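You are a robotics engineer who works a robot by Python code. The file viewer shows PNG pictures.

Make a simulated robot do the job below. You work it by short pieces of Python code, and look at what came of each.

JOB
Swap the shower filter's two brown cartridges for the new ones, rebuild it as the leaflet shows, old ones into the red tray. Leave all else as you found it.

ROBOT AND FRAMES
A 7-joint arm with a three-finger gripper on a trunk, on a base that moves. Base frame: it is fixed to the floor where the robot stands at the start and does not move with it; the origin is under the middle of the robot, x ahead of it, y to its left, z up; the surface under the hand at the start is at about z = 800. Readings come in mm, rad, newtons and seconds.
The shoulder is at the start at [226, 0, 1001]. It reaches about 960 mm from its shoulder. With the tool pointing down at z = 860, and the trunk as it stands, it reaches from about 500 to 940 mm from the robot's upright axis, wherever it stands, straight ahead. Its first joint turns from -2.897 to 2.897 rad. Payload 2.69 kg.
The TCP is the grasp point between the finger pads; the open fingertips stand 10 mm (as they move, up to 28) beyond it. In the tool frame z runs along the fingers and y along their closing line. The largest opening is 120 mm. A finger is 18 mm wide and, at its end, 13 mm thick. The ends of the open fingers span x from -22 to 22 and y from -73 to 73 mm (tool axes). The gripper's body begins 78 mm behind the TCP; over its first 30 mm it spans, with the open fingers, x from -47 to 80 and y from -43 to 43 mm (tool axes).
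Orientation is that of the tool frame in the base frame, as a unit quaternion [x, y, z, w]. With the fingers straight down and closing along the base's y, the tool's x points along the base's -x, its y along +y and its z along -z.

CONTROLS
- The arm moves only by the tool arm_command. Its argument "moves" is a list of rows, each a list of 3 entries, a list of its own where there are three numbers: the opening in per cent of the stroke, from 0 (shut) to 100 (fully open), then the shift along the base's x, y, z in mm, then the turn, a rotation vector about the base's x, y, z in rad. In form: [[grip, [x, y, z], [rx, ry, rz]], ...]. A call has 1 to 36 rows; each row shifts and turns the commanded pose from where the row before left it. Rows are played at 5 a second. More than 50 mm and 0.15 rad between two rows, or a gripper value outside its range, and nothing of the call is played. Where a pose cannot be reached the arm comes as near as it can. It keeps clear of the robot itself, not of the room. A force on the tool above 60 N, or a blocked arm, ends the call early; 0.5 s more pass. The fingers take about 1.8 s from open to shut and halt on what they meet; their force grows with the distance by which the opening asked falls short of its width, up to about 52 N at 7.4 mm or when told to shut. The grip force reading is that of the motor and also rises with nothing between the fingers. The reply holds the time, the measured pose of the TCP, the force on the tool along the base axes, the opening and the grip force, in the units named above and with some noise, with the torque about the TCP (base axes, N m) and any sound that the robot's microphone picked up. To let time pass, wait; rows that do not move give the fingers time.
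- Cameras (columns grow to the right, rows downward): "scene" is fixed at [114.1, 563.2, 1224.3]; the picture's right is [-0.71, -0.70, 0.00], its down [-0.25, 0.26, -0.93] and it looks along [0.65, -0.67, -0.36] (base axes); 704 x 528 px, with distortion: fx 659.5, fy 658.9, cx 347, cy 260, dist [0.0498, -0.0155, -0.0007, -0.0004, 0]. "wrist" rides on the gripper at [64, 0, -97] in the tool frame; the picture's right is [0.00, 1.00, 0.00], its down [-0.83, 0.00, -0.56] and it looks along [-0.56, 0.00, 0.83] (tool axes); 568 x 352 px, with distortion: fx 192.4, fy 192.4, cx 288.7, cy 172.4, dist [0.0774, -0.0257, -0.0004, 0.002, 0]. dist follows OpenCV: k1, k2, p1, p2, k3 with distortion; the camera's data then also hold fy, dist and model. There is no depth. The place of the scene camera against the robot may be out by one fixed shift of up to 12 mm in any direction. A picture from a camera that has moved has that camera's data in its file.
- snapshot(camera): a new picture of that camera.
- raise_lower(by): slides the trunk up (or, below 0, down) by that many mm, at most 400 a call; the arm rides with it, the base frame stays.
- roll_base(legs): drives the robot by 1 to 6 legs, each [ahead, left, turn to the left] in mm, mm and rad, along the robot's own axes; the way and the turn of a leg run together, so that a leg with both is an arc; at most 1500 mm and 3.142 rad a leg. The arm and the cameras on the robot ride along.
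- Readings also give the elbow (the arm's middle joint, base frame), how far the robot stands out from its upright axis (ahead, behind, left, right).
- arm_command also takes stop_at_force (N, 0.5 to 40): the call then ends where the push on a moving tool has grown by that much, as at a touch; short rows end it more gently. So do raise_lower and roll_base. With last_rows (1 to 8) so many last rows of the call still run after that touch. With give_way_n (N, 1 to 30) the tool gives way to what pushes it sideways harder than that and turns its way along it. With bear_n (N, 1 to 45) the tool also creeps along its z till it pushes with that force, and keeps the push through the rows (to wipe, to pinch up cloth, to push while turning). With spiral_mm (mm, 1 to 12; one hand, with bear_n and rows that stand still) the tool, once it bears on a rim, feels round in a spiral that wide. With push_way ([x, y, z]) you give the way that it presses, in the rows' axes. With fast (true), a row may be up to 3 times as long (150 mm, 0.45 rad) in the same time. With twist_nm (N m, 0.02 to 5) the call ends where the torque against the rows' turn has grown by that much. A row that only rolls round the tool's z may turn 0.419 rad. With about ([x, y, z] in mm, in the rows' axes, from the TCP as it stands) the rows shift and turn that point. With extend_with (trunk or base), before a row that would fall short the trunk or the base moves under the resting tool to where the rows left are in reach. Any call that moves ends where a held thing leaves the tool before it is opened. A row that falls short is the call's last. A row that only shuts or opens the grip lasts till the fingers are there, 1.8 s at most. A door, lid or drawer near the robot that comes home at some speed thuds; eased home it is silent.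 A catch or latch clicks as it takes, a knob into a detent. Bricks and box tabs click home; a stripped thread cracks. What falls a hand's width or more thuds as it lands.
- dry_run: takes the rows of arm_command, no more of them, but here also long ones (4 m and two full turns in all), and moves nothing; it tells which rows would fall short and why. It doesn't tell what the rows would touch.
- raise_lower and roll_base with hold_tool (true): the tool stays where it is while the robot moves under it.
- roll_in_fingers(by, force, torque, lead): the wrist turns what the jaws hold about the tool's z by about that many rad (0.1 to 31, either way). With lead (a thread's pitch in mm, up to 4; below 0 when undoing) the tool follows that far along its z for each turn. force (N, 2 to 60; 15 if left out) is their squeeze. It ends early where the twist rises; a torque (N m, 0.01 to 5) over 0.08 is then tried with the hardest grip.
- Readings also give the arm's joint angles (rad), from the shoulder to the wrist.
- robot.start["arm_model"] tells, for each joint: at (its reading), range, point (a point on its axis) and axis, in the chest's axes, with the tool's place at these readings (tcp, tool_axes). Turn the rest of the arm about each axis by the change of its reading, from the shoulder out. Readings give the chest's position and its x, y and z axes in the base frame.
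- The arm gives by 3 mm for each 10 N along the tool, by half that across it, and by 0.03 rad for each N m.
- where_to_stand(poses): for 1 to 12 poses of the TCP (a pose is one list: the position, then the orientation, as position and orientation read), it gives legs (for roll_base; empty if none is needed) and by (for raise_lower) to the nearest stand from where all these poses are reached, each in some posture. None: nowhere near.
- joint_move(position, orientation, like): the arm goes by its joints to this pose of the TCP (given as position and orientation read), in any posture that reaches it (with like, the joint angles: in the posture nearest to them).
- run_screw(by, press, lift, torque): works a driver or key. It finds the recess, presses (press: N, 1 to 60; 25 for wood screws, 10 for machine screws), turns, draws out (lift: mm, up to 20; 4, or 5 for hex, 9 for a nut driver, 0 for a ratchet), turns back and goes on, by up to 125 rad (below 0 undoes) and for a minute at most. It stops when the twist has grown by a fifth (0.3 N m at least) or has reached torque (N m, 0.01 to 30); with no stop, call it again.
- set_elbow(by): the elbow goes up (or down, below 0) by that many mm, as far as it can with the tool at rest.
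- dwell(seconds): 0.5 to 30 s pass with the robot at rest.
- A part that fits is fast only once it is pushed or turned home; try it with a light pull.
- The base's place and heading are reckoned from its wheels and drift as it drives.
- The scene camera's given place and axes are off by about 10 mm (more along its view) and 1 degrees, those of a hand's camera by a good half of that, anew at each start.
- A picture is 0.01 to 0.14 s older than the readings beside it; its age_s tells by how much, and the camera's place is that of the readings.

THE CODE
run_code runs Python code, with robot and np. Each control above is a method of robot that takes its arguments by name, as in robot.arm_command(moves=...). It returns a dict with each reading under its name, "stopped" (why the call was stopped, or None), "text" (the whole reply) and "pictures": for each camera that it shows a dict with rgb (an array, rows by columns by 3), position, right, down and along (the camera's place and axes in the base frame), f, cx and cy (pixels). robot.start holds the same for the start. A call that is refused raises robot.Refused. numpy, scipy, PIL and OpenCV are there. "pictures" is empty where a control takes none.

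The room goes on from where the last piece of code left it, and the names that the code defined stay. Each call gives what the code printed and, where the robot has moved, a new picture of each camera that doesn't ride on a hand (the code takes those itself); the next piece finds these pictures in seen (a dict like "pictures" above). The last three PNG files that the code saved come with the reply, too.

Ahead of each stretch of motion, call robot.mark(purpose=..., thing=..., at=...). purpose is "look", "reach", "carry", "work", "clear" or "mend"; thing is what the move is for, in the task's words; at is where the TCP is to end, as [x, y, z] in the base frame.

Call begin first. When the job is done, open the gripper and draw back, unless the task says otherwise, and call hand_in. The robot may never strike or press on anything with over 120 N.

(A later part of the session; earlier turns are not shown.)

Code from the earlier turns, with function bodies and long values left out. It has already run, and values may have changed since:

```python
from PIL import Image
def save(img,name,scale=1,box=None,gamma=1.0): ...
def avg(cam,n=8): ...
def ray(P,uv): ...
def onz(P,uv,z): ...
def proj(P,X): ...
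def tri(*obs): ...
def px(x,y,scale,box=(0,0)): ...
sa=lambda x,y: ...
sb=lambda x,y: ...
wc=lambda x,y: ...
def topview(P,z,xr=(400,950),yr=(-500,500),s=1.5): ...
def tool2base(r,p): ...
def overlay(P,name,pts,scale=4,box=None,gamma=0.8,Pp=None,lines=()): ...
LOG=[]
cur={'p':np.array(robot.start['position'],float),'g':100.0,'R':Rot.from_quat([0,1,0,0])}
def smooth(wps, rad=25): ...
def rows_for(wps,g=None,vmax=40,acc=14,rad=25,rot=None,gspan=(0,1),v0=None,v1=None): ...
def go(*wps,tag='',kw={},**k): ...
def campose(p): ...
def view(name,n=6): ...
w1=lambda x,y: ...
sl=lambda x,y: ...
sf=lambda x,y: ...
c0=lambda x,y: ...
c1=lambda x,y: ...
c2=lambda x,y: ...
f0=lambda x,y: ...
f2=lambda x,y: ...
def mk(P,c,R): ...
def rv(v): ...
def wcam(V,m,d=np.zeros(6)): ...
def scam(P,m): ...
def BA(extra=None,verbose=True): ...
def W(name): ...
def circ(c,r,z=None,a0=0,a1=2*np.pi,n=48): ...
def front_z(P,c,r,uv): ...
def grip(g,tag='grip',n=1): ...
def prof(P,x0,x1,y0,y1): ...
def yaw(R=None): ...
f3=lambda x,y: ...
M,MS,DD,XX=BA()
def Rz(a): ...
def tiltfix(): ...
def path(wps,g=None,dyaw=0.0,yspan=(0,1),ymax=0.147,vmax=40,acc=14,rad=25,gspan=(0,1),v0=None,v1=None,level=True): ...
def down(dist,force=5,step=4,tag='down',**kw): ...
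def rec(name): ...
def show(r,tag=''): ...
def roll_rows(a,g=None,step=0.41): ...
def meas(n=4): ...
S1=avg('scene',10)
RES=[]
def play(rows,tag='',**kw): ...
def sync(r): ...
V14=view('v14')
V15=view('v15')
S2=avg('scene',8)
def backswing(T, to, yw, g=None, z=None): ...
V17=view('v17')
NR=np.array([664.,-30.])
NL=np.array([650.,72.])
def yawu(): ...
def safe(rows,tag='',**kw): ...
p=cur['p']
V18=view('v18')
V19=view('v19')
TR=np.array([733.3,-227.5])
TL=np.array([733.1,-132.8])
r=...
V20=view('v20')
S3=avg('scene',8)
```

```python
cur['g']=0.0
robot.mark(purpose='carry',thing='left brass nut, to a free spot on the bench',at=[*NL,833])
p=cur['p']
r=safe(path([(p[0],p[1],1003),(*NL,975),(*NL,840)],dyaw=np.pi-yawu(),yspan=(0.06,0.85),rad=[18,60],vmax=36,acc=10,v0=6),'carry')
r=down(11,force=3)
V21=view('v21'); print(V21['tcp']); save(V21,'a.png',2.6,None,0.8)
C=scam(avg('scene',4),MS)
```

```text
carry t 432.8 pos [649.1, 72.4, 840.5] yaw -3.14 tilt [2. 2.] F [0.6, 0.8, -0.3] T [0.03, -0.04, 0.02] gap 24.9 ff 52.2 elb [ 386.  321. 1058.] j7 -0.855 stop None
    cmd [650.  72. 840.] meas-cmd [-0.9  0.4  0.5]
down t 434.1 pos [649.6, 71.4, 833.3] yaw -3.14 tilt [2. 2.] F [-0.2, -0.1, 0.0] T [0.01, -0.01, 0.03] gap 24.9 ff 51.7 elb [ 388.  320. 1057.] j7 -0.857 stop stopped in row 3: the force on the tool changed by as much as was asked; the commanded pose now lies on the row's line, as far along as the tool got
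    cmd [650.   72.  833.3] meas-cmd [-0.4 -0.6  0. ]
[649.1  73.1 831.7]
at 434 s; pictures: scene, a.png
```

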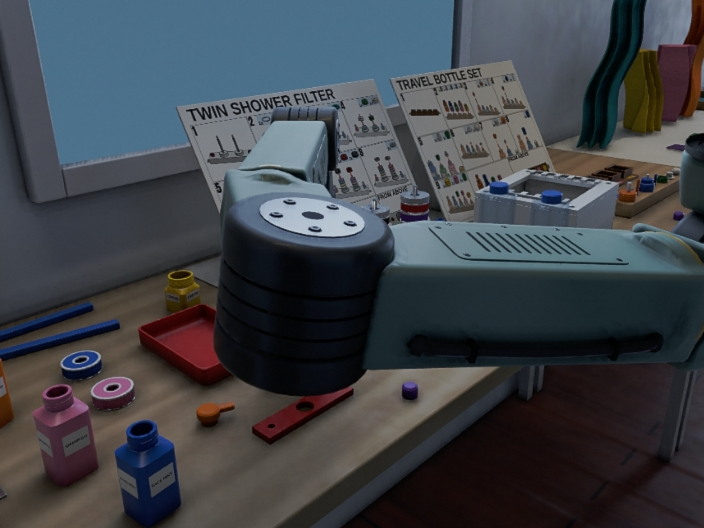

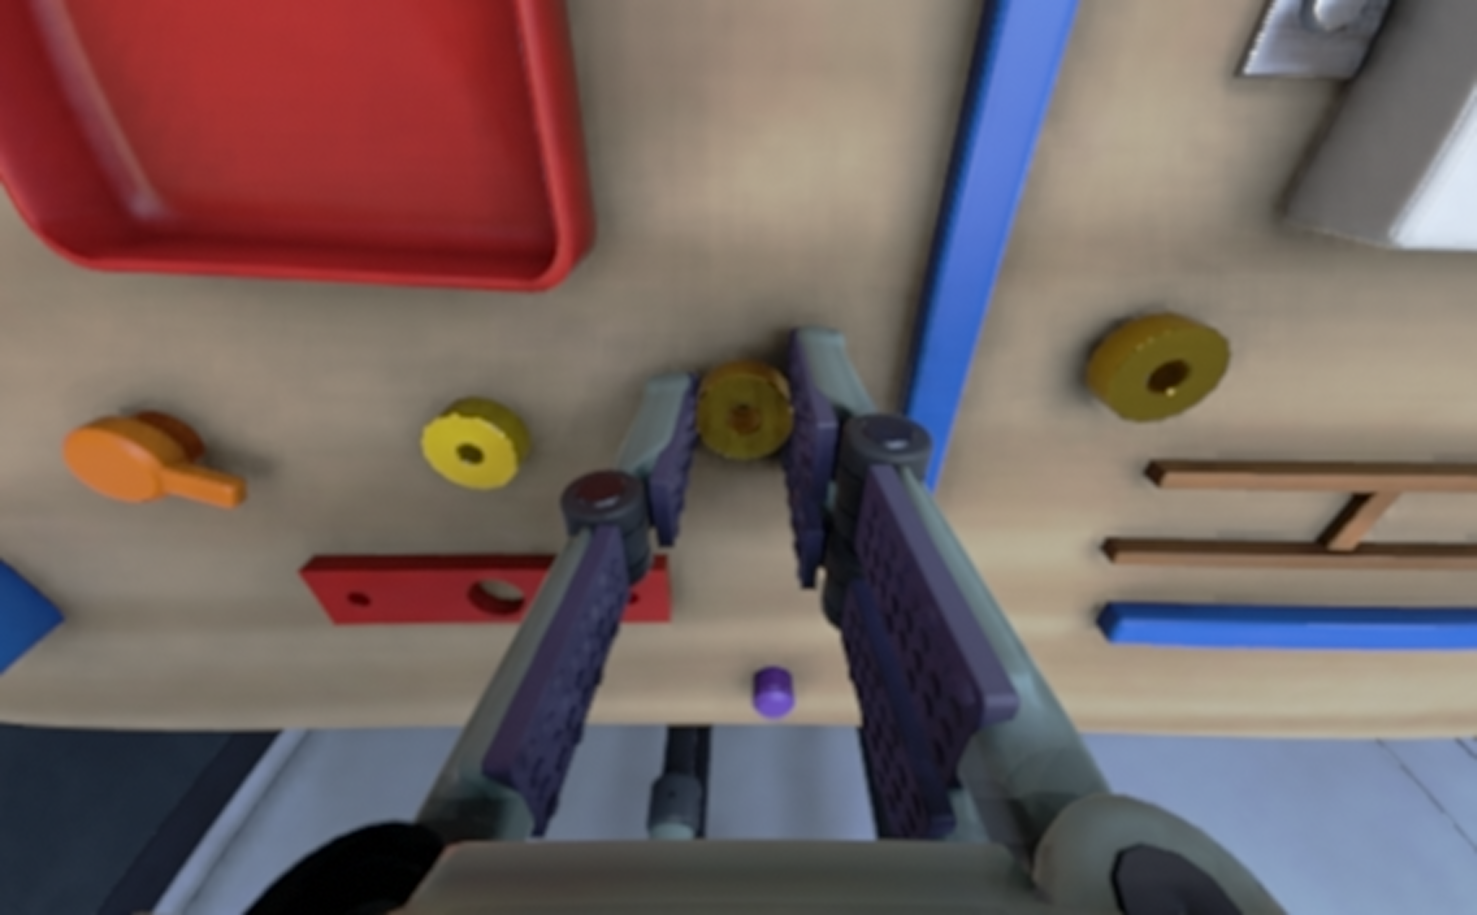

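```python
rec('nutL')
def tips(V,gap,ext,tcp=None):
    t=V['tcp'] if tcp is None else np.array(tcp); out=[]
    for x0,x1,s in [(-9,9,-1),(4,22,1),(-22,-4,1)]:
        L=np.array([[x0,s*gap/2,ext],[x1,s*gap/2,ext],[x1,s*(gap/2+13),ext],[x0,s*(gap/2+13),ext],[x0,s*gap/2,ext]])
        out.append(t+L@V['R'].T)
    return out
C=scam(S3,MS)
ls=tips(V20,25,28,[732.9,-133.4,967.9])+[circ(TL,22,z) for z in (923,915.5,899.5,883.5)]
a=overlay(C,None,[],14,(345,180,405,250),0.6,lines=ls)
C=scam(S2,MS)
ls=tips(V15,37.5,27.8,[732.5,-228,958.2])+[circ(TR,22,z) for z in (923,915.5,899.5,883.5)]
b=overlay(C,None,[],14,(385,165,445,235),0.6,lines=ls)
Image.fromarray(np.hstack([a,b])).save('a.png')
```

```text
nutL {'p': array([650. ,  72. , 833.3]), 'meas': array([649.6,  71.4, 833.3]), 'yaw': np.float64(-3.141591182640977)}
at 434 s; pictures: a.png
```

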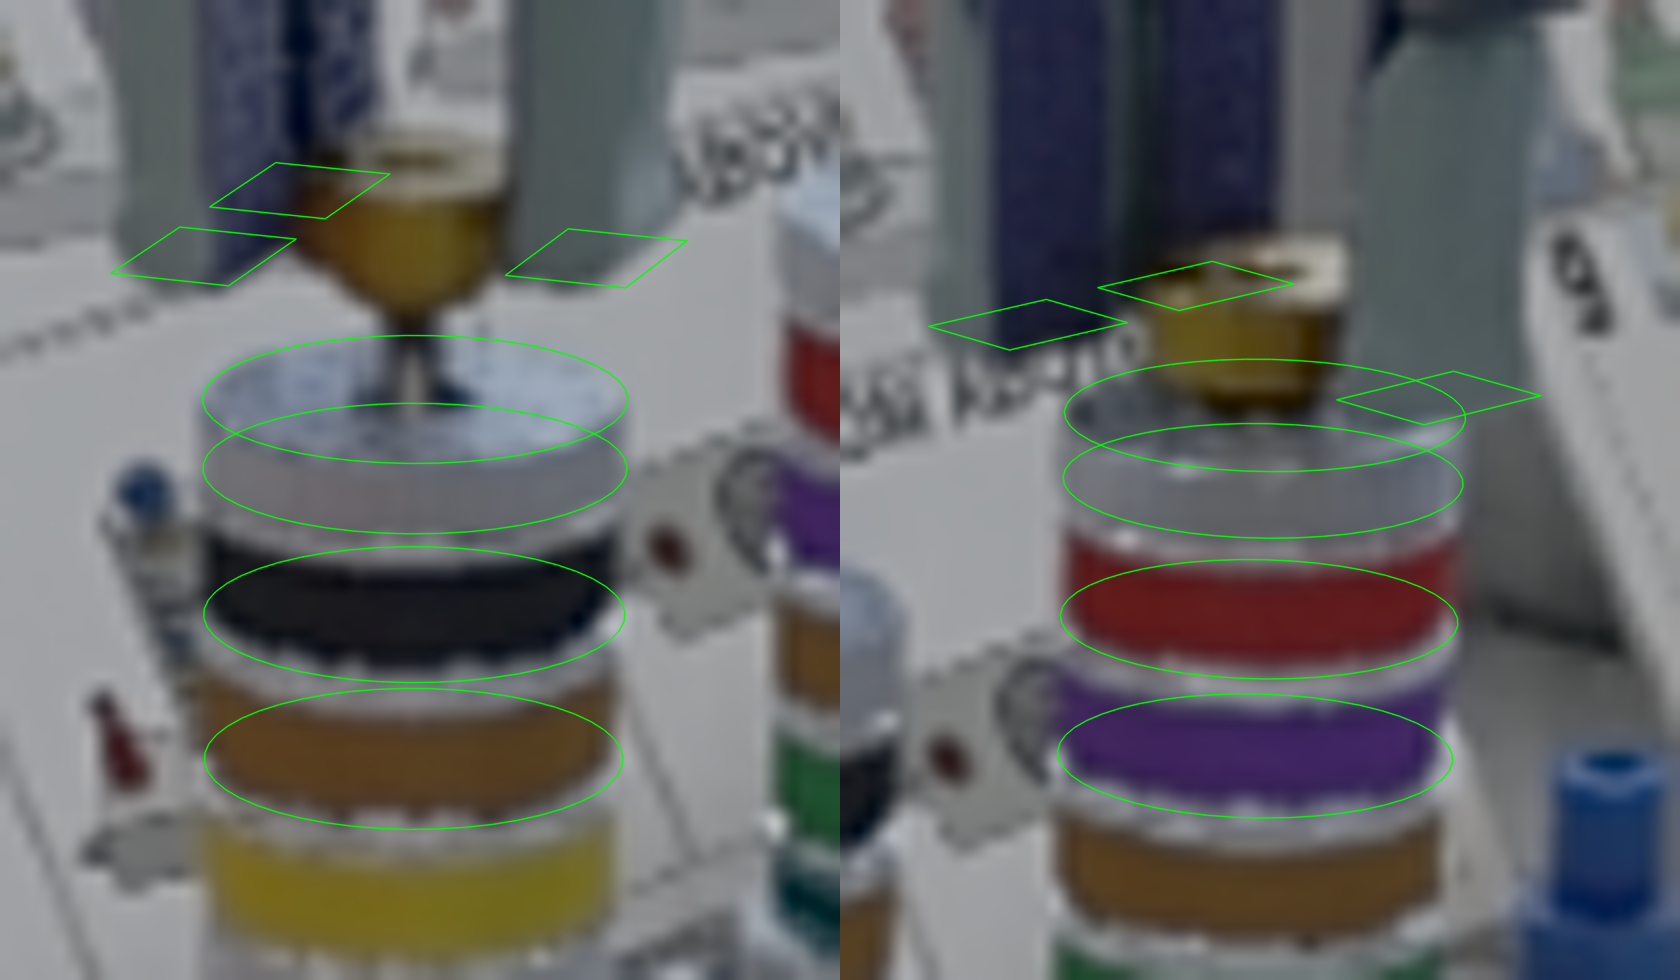

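```python
GO=48.; GC=32.
SPOT={'greyL':(572,15),'black':(519,-15),'greyR':(519,-88),'red':(519,-161),'purple':(519,-234)}
robot.mark(purpose='clear',thing='left brass nut',at=[*NL,900])
grip(32,'open')
robot.mark(purpose='reach',thing='left grey top disc',at=[*TL,944.8])
r=safe(path([(*NL,950),(*TL,1000),(*TL,944.8)],g=GO,gspan=(0.12,0.7),rad=[50,25],vmax=42,v1=5),'reach')
V=view('gl0'); grip(GC)
V2_=view('gl1')
save(np.hstack([V['rgb'][80:240,200:380],V2_['rgb'][80:240,200:380]]),'a.png',5,None,0.8)
```

```text
open t 434.9 pos [649.5, 71.5, 833.3] yaw -3.14 tilt [2. 2.] F [-0.3, 0.5, 0.4] T [0.01, 0.01, -0.01] gap 38.5 ff 0.1 elb [ 388.  320. 1057.] j7 -0.857 stop None
    ['mean force: [-0.12, 0.01, 0.01]']
    cmd [650.   72.  833.3] meas-cmd [-0.5 -0.5  0. ]
reach t 437.9 pos [733.6, -132.5, 942.9] yaw -3.14 tilt [2. 0.] F [0.7, -0.7, 0.5] T [-0.02, -0.04, -0.01] gap 58.0 ff 0.0 elb [ 526.  160. 1128.] j7 -1.045 stop None
    cmd [ 733.1 -132.8  944.8] meas-cmd [ 0.5  0.3 -1.9]
grip t 439.1 pos [733.6, -132.5, 943.0] yaw -3.14 tilt [2. 0.] F [-0.1, -0.8, 1.2] T [0.0, -0.02, -0.05] gap 43.1 ff 24.5 elb [ 526.  160. 1128.] j7 -1.045 stop None
    ['mean force: [0.05, -0.01, 0.0]']
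    cmd [ 733.1 -132.8  944.8] meas-cmd [ 0.5  0.3 -1.8]
at 439 s; pictures: scene, a.png
```

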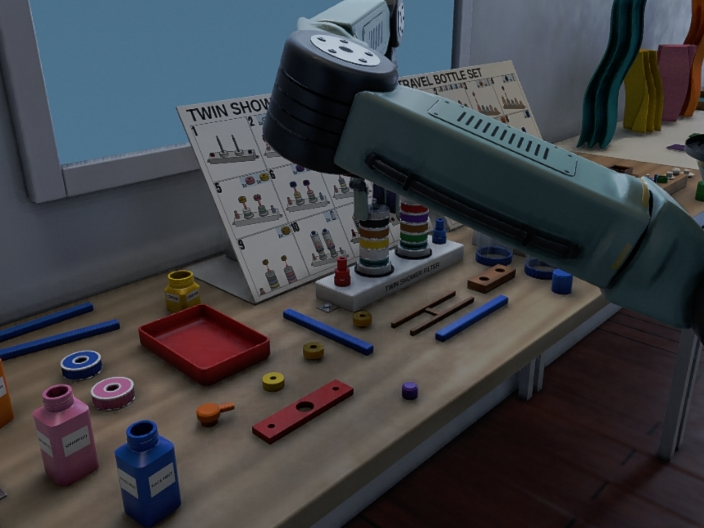

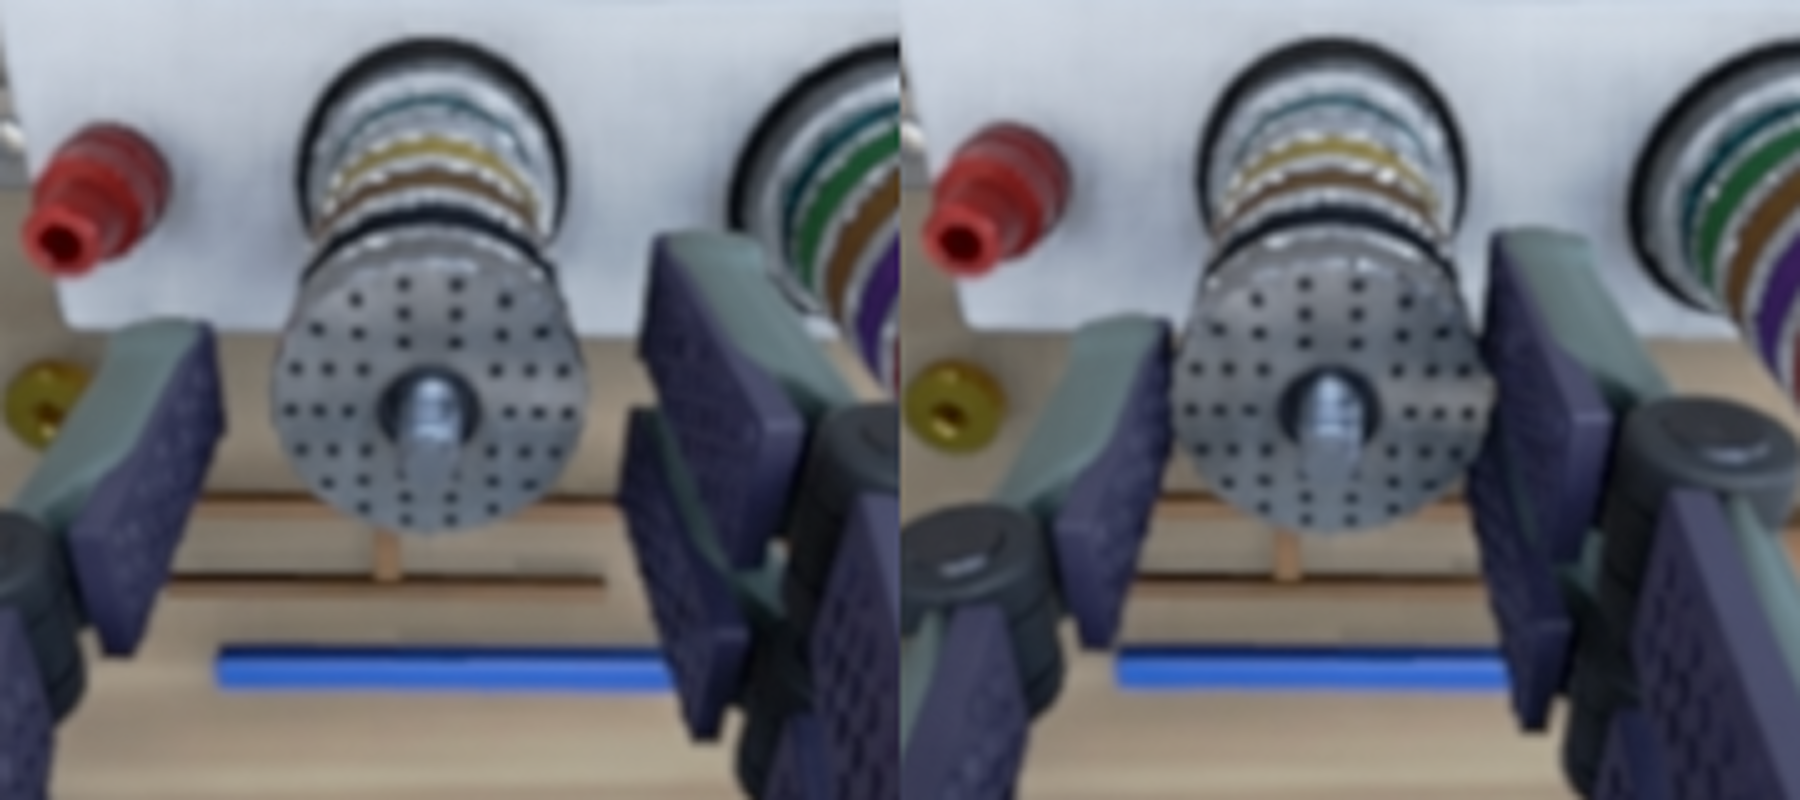

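```python
print(V['tcp'],V2_['tcp'])
Sx=avg('scene',8); C=scam(Sx,MS)
ls=tips(V2_,43.1,28,[733.1,-132.8,943.5])+[circ(TL,22,z) for z in (923,915)]
a=overlay(C,None,[],14,(345,190,405,250),0.6,lines=ls);b=overlay(C,None,[],14,(345,190,405,250),0.6)
Image.fromarray(np.hstack([a,b])).save('a.png')
```

```text
[ 733.7 -132.6  942.5] [ 733.7 -132.5  942.6]
at 439 s; pictures: a.png
```

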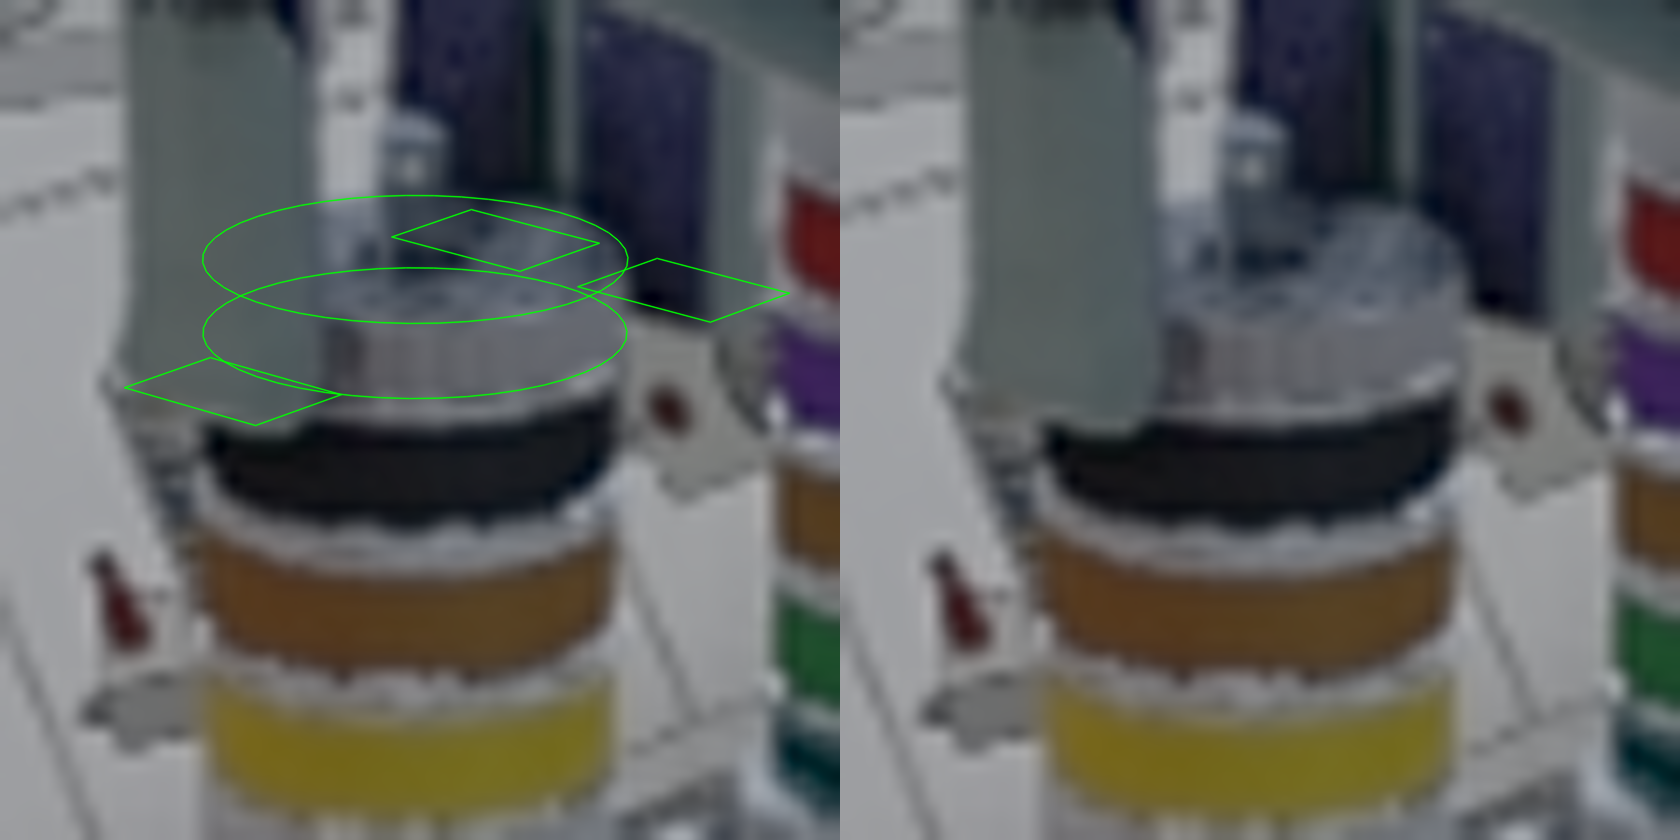

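```python
cur['p'][2]=942.9
robot.mark(purpose='carry',thing='left grey top disc, to a free spot on the bench',at=[*SPOT['greyL'],827])
go((*TL,952),vmax=6,acc=5,tag='lift')
Sx=avg('scene',8); save(Sx,'a.png',12,(345,180,435,260),0.6)
```

```text
lift t 440.0 pos [734.1, -132.5, 953.5] yaw -3.14 tilt [ 2. -2.] F [0.7, -0.1, 0.0] T [0.02, -0.02, 0.03] gap 43.1 ff 25.0 elb [ 524.  159. 1130.] j7 -1.038 stop None
    cmd [ 733.1 -132.8  952. ] meas-cmd [1.  0.3 1.5]
at 440 s; pictures: scene, a.png
```

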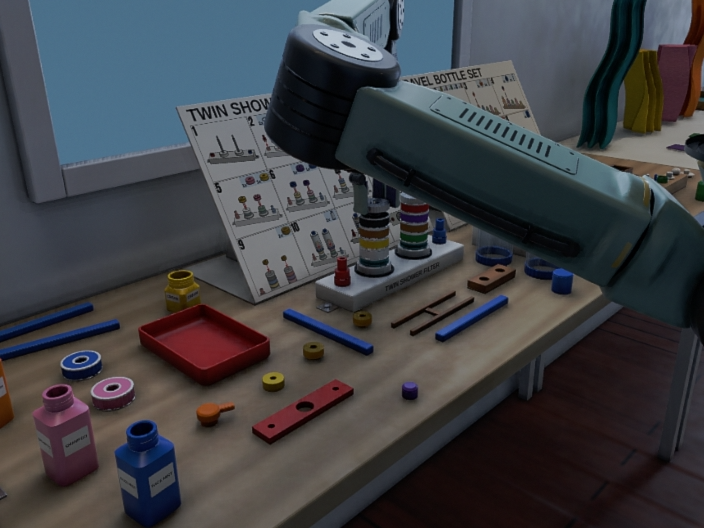

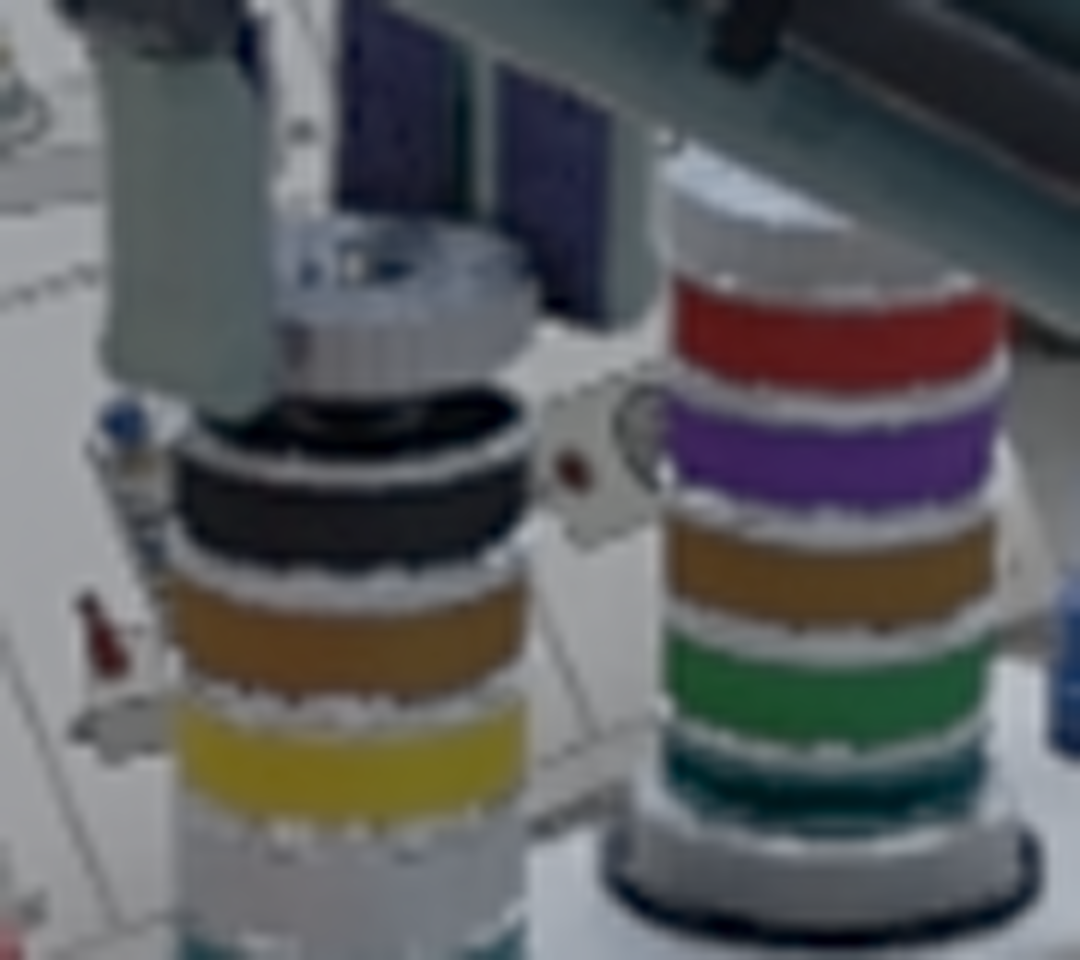

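```python
cur['p'][2]+=0.8; RES.clear()
def zfix():
    # after a stop by force: best guess of the commanded height
    V=view('tmp',1); cur['p'][2]=(cur['p'][2]+V['tcp'][2])/2
def park(name,T,ztab):
    s=SPOT[name]
    safe(path([(*T,1000),(*s,935),(*s,ztab+7)],rad=[20,55],vmax=42,acc=12,v0=9,v1=7),'carry')
    r=down(11,force=3,step=3.7); zfix(); rec(name)
    return view(name+'_p')
V=park('greyL',TL,827); save(V,'a.png',2.6,None,0.8)
```

```text
carry t 442.7 pos [569.9, 14.4, 833.5] yaw -3.14 tilt [-0.  4.] F [-0.7, -0.1, -0.9] T [0.0, -0.01, 0.03] gap 43.1 ff 25.0 elb [ 378.  322. 1071.] j7 -1.11 stop None
    cmd [572.  15. 834.] meas-cmd [-2.1 -0.6 -0.5]
down t 443.9 pos [573.2, 14.1, 828.1] yaw -3.14 tilt [2. 4.] F [1.4, -0.5, -0.2] T [-0.01, 0.02, 0.02] gap 43.1 ff 24.6 elb [ 377.  319. 1071.] j7 -1.112 stop stopped in row 3: the force on the tool changed by as much as was asked; the commanded pose now lies on the row's line, as far along as the tool got
    cmd [572.   15.  828.1] meas-cmd [ 1.2 -0.9  0. ]
greyL {'p': array([572. ,  15. , 828.7]), 'meas': array([573.2,  14.1, 828.1]), 'yaw': np.float64(-3.1415911826409766)}
at 444 s; pictures: scene, a.png
```

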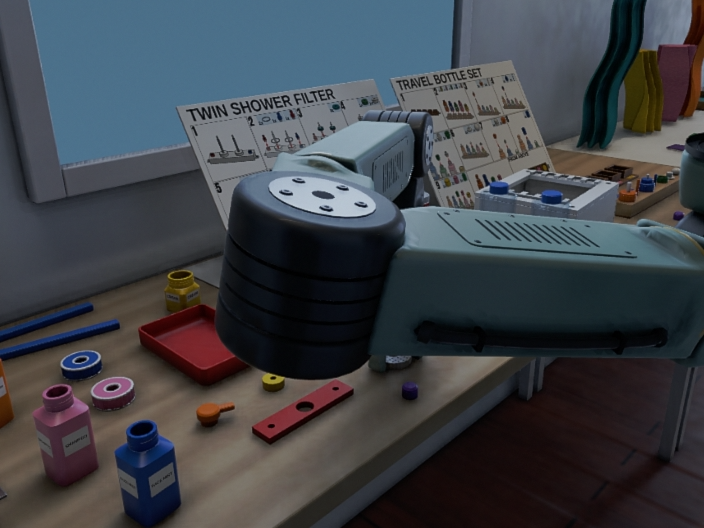

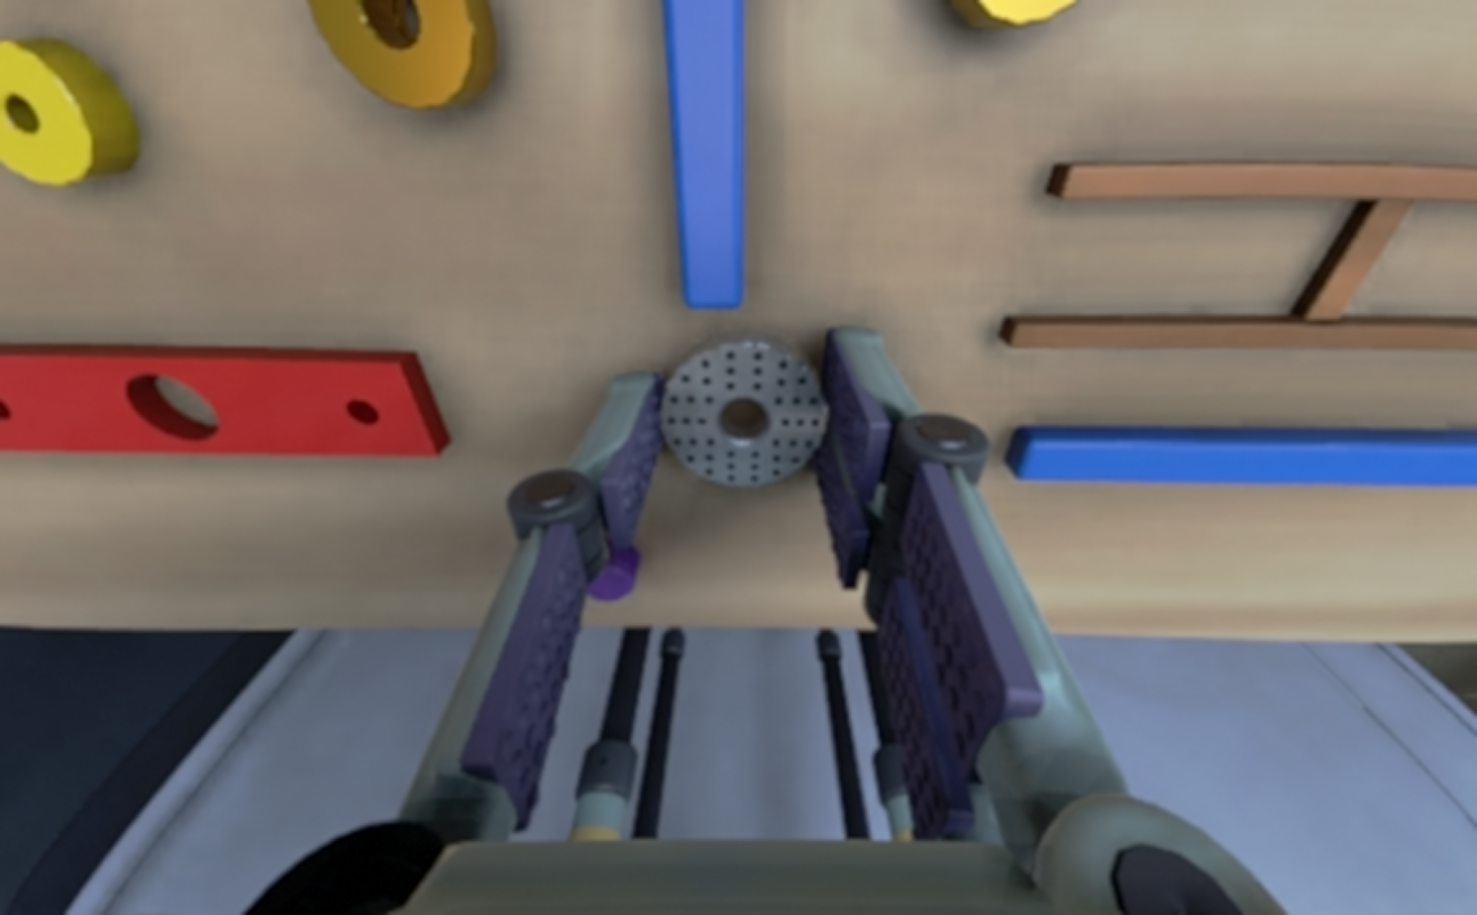

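```python
NAMES={'greyL':'left grey top disc','greyR':'right grey top disc','black':'black cartridge','red':'red cartridge','purple':'purple cartridge','brownR':'right old brown cartridge','brownL':'left old brown cartridge','pink':'new pink cartridge','blue':'new blue cartridge'}
def release(name,g=GO):
    robot.mark(purpose='clear',thing=NAMES[name],at=[float(cur['p'][0]),float(cur['p'][1]),float(cur['p'][2]+50)])
    grip(g,'open')
def fetch(name,T,z):
    robot.mark(purpose='reach',thing=NAMES[name],at=[*T,z])
    p=cur['p']
    safe(path([(p[0],p[1],935),(*T,1000),(*T,z)],g=GO,rad=[55,20],vmax=44,acc=13,v0=10,v1=5),'reach')
    a=view(name+'_0',3); r=grip(GC); b=view(name+'_1',3); print(b['tcp'])
    assert 41<r['finger_gap']<46
    return a,b
def strip(vs,name,scale=4,box=(200,80,380,240)):
    save(np.hstack([v['rgb'][box[1]:box[3],box[0]:box[2]] for v in vs]),name,scale,None,0.8)
release('greyL')
a,b=fetch('black',TL,931)
Sx=avg('scene',4); save(Sx,'b.png',10,(345,180,435,260),0.6)
strip([a,b],'a.png')
```

```text
open t 444.4 pos [572.8, 14.6, 828.6] yaw -3.14 tilt [4. 4.] F [-0.7, -0.7, 0.2] T [-0.03, 0.02, -0.01] gap 58.0 ff 0.1 elb [ 383.  318. 1067.] j7 -1.11 stop None
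    ['mean force: [0.28, -0.12, 0.29]']
    cmd [572.   15.  828.7] meas-cmd [ 0.8 -0.4 -0.1]
reach t 447.3 pos [732.7, -132.3, 931.2] yaw -3.14 tilt [4. 4.] F [0.3, 1.5, 0.6] T [0.01, 0.0, -0.01] gap 58.0 ff 0.1 elb [ 525.  159. 1123.] j7 -1.052 stop None
    cmd [ 733.1 -132.8  931. ] meas-cmd [-0.4  0.5  0.2]
grip t 448.4 pos [732.8, -132.3, 931.1] yaw -3.14 tilt [4. 4.] F [0.6, -0.2, 0.6] T [-0.03, -0.01, 0.01] gap 43.1 ff 24.9 elb [ 525.  159. 1123.] j7 -1.052 stop None
    ['mean force: [0.13, -0.03, 0.2]']
    cmd [ 733.1 -132.8  931. ] meas-cmd [-0.3  0.5  0.1]
[ 732.5 -132.6  930.8]
at 448 s; pictures: scene, b.png, a.png
```

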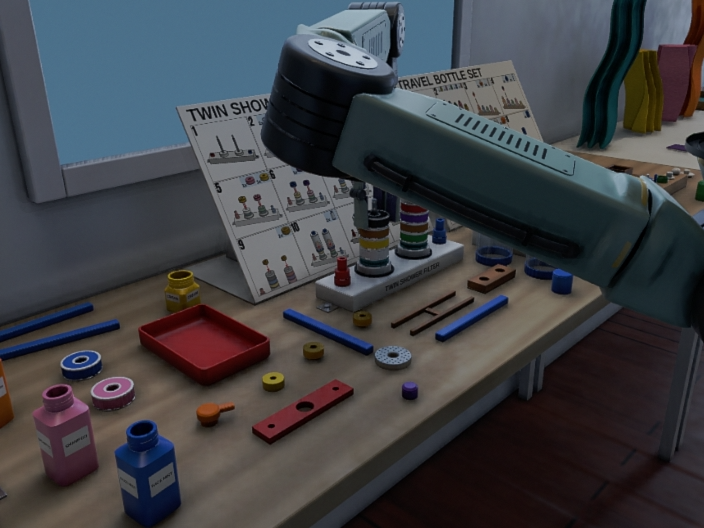

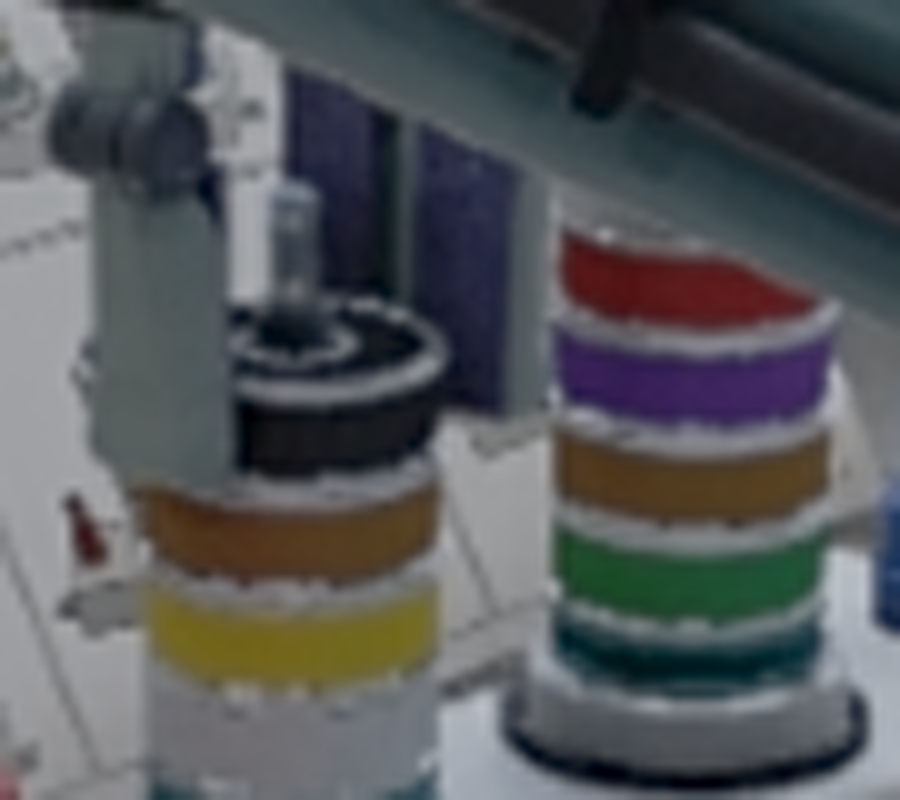

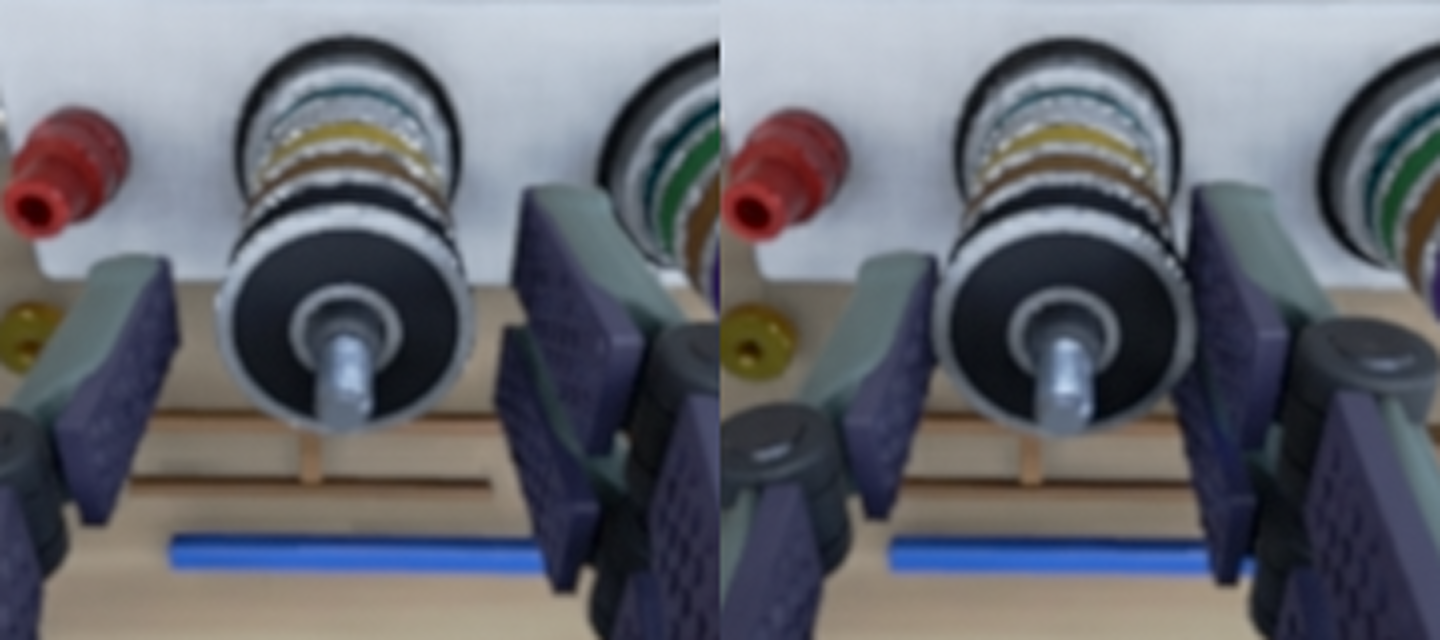

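```python
def carrymark(name,z=831): robot.mark(purpose='carry',thing=NAMES[name]+', to a free spot on the bench',at=[*SPOT[name],z])
carrymark('black'); V=park('black',TL,831.5); save(V,'c.png',2,None,0.8)
release('black')
a,b=fetch('greyR',TR,945.3)
strip([a,b],'a.png')
Sx=avg('scene',4); save(Sx,'b.png',10,(355,170,445,250),0.6)
```

```text
carry t 451.4 pos [519.5, -14.3, 838.1] yaw -3.14 tilt [2. 4.] F [0.8, -0.5, 0.2] T [0.01, -0.02, 0.0] gap 43.1 ff 24.8 elb [ 378.  316. 1087.] j7 -1.269 stop None
    cmd [519.  -15.  838.5] meas-cmd [ 0.5  0.7 -0.4]
down t 452.6 pos [519.2, -14.2, 830.3] yaw -3.14 tilt [4. 4.] F [-0.6, -1.0, 1.4] T [0.01, -0.04, 0.0] gap 43.1 ff 24.4 elb [ 377.  316. 1084.] j7 -1.271 stop stopped in row 3: the force on the tool changed by as much as was asked; the commanded pose now lies on the row's line, as far along as the tool got
    cmd [519.  -15.  830.3] meas-cmd [0.2 0.8 0. ]
black {'p': array([519. , -15. , 830.7]), 'meas': array([519.2, -14.2, 830.3]), 'yaw': np.float64(-3.1415911826409766)}
open t 453.4 pos [519.3, -14.2, 830.3] yaw -3.14 tilt [4. 4.] F [-0.6, 1.0, 0.1] T [-0.04, 0.0, -0.03] gap 58.1 ff 0.1 elb [ 377.  316. 1084.] j7 -1.271 stop None
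    ['mean force: [-0.12, -0.26, -0.3]']
    cmd [519.  -15.  830.7] meas-cmd [ 0.3  0.8 -0.4]
reach t 456.6 pos [732.6, -228.6, 944.7] yaw -3.14 tilt [2. 6.] F [0.4, 0.5, -0.7] T [-0.03, 0.0, 0.01] gap 58.1 ff 0.0 elb [ 554.   80. 1127.] j7 -1.143 stop None
    cmd [ 733.3 -227.5  945.3] meas-cmd [-0.7 -1.1 -0.6]
grip t 457.7 pos [732.6, -228.2, 944.6] yaw -3.14 tilt [2. 6.] F [-0.1, 0.3, 1.1] T [0.0, -0.01, -0.02] gap 42.9 ff 25.0 elb [ 554.   80. 1127.] j7 -1.143 stop None
    ['mean force: [-0.11, 0.25, -0.07]']
    cmd [ 733.3 -227.5  945.3] meas-cmd [-0.7 -0.7 -0.7]
[ 732.4 -227.   945.5]
at 458 s; pictures: scene, c.png, a.png, b.png
```

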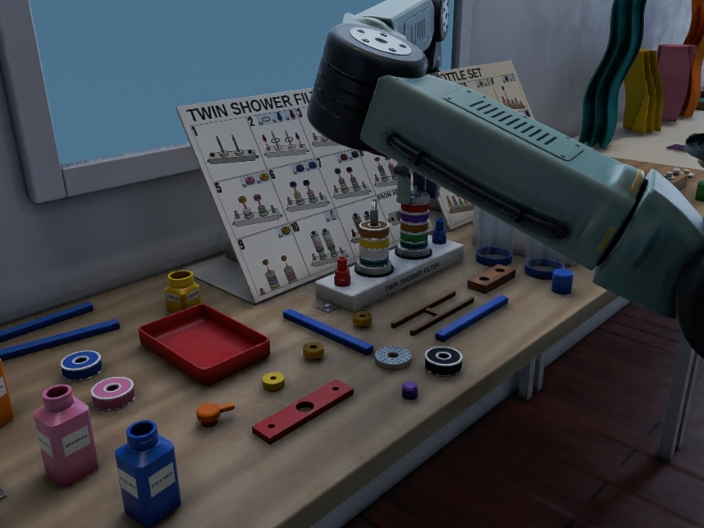

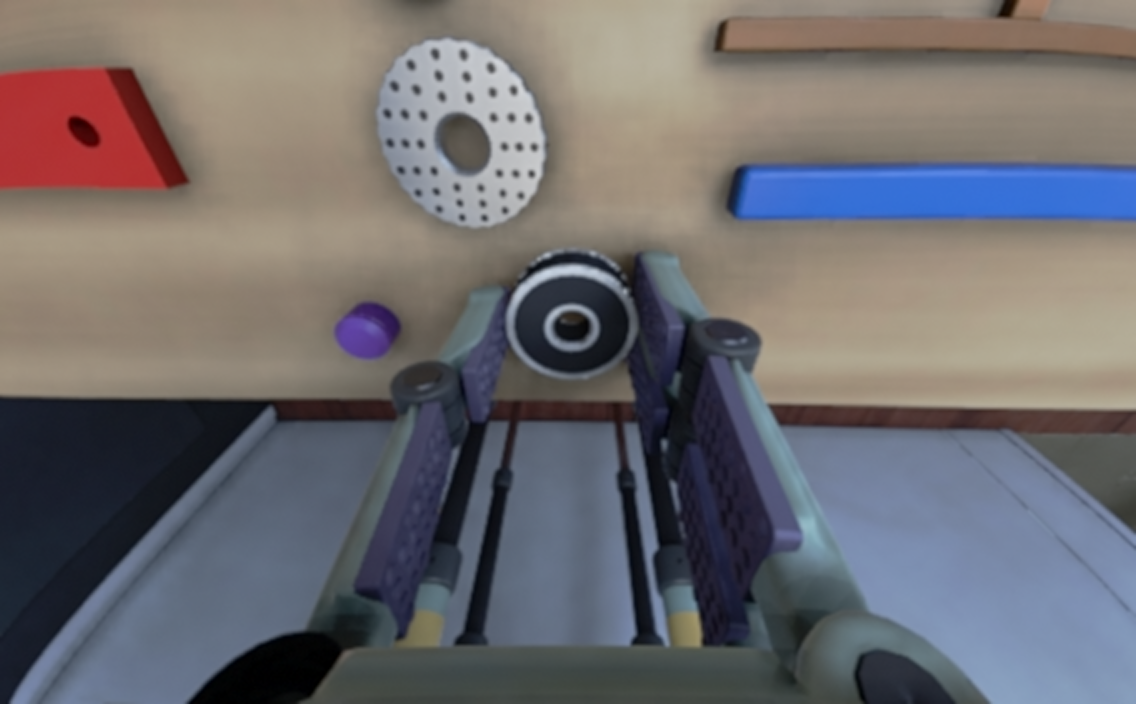

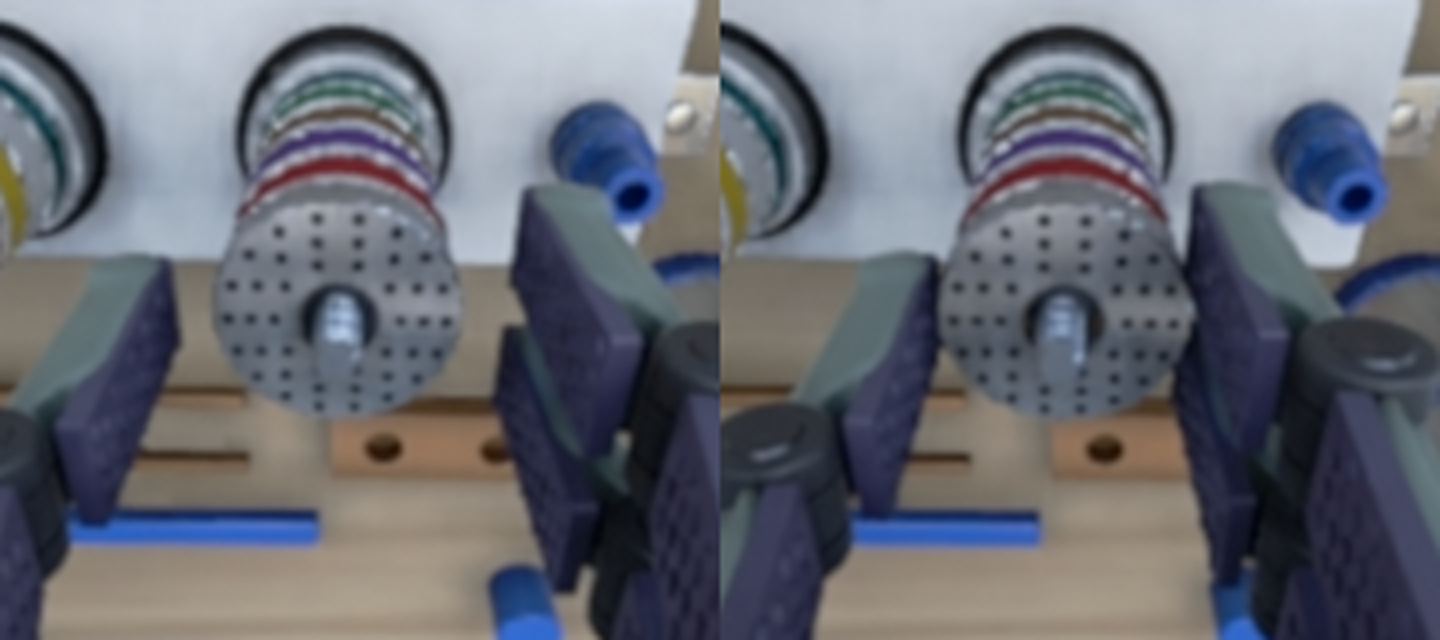

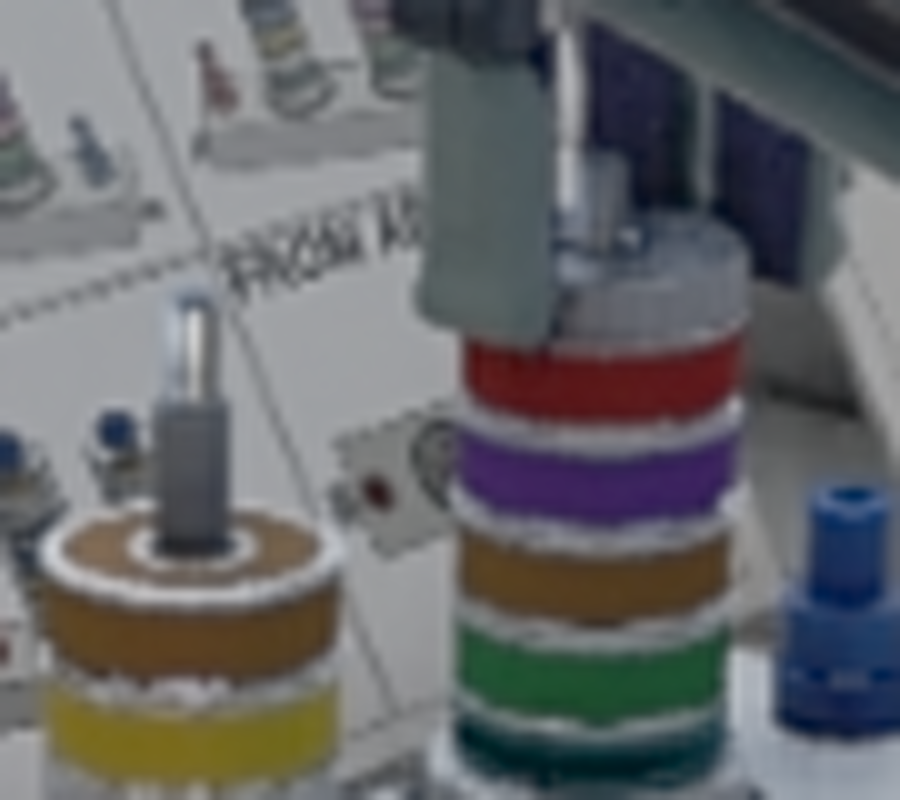

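```python
carrymark('greyR',830); V=park('greyR',TR,829.5); v1=V
release('greyR')
TR=np.array([733.3,-226.8])
a,b=fetch('red',TR,931)
carrymark('red'); V=park('red',TR,831); v2=V
release('red')
c,d=fetch('purple',TR,915)
strip([a,b,c,d],'a.png',3,(220,80,360,240)); strip([v1,v2],'c.png',3,(130,60,430,240))
Sx=avg('scene',4); save(Sx,'b.png',10,(355,180,445,260),0.6)
```

```text
carry t 460.8 pos [520.2, -86.7, 837.3] yaw -3.14 tilt [2. 6.] F [0.2, -0.6, -1.3] T [0.0, 0.03, -0.01] gap 42.9 ff 24.8 elb [ 451.  266. 1095.] j7 -1.482 stop None
    cmd [519.  -88.  836.5] meas-cmd [1.2 1.3 0.8]
down t 462.1 pos [518.8, -88.8, 828.5] yaw -3.14 tilt [2. 6.] F [1.3, -0.4, 0.9] T [-0.03, -0.01, -0.01] gap 42.9 ff 25.3 elb [ 453.  265. 1096.] j7 -1.487 stop stopped in row 3: the force on the tool changed by as much as was asked; the commanded pose now lies on the row's line, as far along as the tool got
    cmd [519.  -88.  828.5] meas-cmd [-0.2 -0.8  0. ]
greyR {'p': array([519. , -88. , 828.8]), 'meas': array([518.8, -88.8, 828.5]), 'yaw': np.float64(-3.1415911826409766)}
open t 462.8 pos [518.7, -88.8, 828.5] yaw -3.14 tilt [2. 6.] F [0.5, -0.2, -0.5] T [0.0, 0.03, -0.01] gap 58.0 ff 0.0 elb [ 453.  265. 1096.] j7 -1.487 stop None
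    ['mean force: [-0.15, -0.06, 0.08]']
    cmd [519.  -88.  828.8] meas-cmd [-0.3 -0.8 -0.3]
reach t 465.7 pos [733.3, -226.1, 930.4] yaw -3.14 tilt [2. 6.] F [-0.3, -0.7, 0.6] T [0.04, -0.02, -0.04] gap 58.0 ff 0.0 elb [ 551.   83. 1123.] j7 -1.147 stop None
    cmd [ 733.3 -226.8  931. ] meas-cmd [ 0.   0.7 -0.6]
grip t 466.9 pos [733.4, -226.0, 930.5] yaw -3.14 tilt [2. 6.] F [0.1, -0.3, -0.7] T [-0.04, -0.02, 0.01] gap 43.2 ff 25.1 elb [ 551.   83. 1123.] j7 -1.147 stop None
    ['mean force: [0.1, 0.11, 0.1]']
    cmd [ 733.3 -226.8  931. ] meas-cmd [ 0.1  0.8 -0.5]
[ 734.4 -226.3  930.6]
carry t 469.9 pos [519.6, -160.8, 837.6] yaw -3.14 tilt [2. 6.] F [0.3, 0.1, -0.5] T [-0.04, 0.01, -0.02] gap 42.8 ff 24.6 elb [ 514.  199. 1094.] j7 -1.653 stop None
    cmd [ 519. -161.  838.] meas-cmd [ 0.6  0.2 -0.4]
down t 471.1 pos [519.3, -160.1, 829.7] yaw -3.14 tilt [2. 6.] F [-0.2, 0.2, -0.3] T [0.05, 0.01, 0.01] gap 42.8 ff 25.1 elb [ 512.  199. 1092.] j7 -1.656 stop stopped in row 3: the force on the tool changed by as much as was asked; the commanded pose now lies on the row's line, as far along as the tool got
    cmd [ 519.  -161.   829.7] meas-cmd [0.3 0.9 0. ]
red {'p': array([ 519. , -161. ,  830.3]), 'meas': array([ 519.3, -160.1,  829.7]), 'yaw': np.float64(-3.1415911826409766)}
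open t 471.9 pos [519.3, -160.1, 829.7] yaw -3.14 tilt [2. 6.] F [-0.9, -1.1, 0.3] T [0.03, -0.03, 0.01] gap 58.2 ff 0.1 elb [ 512.  199. 1092.] j7 -1.656 stop None
    ['mean force: [0.27, -0.45, 0.34]']
    cmd [ 519.  -161.   830.3] meas-cmd [ 0.3  0.9 -0.6]
reach t 475.0 pos [733.8, -226.1, 913.7] yaw -3.14 tilt [2. 2.] F [0.6, 0.2, 0.0] T [0.02, 0.01, 0.03] gap 58.2 ff 0.1 elb [ 560.   88. 1106.] j7 -1.168 stop None
    cmd [ 733.3 -226.8  915. ] meas-cmd [ 0.5  0.7 -1.3]
grip t 476.1 pos [733.0, -227.8, 914.6] yaw -3.14 tilt [2. 2.] F [0.1, -0.6, -0.4] T [-0.01, -0.01, 0.03] gap 42.7 ff 25.1 elb [ 561.   87. 1106.] j7 -1.168 stop None
    ['mean force: [-0.18, -0.01, -0.11]']
    cmd [ 733.3 -226.8  915. ] meas-cmd [-0.3 -1.  -0.4]
[ 734.4 -226.7  914.6]
at 476 s; pictures: scene, a.png, c.png, b.png
```

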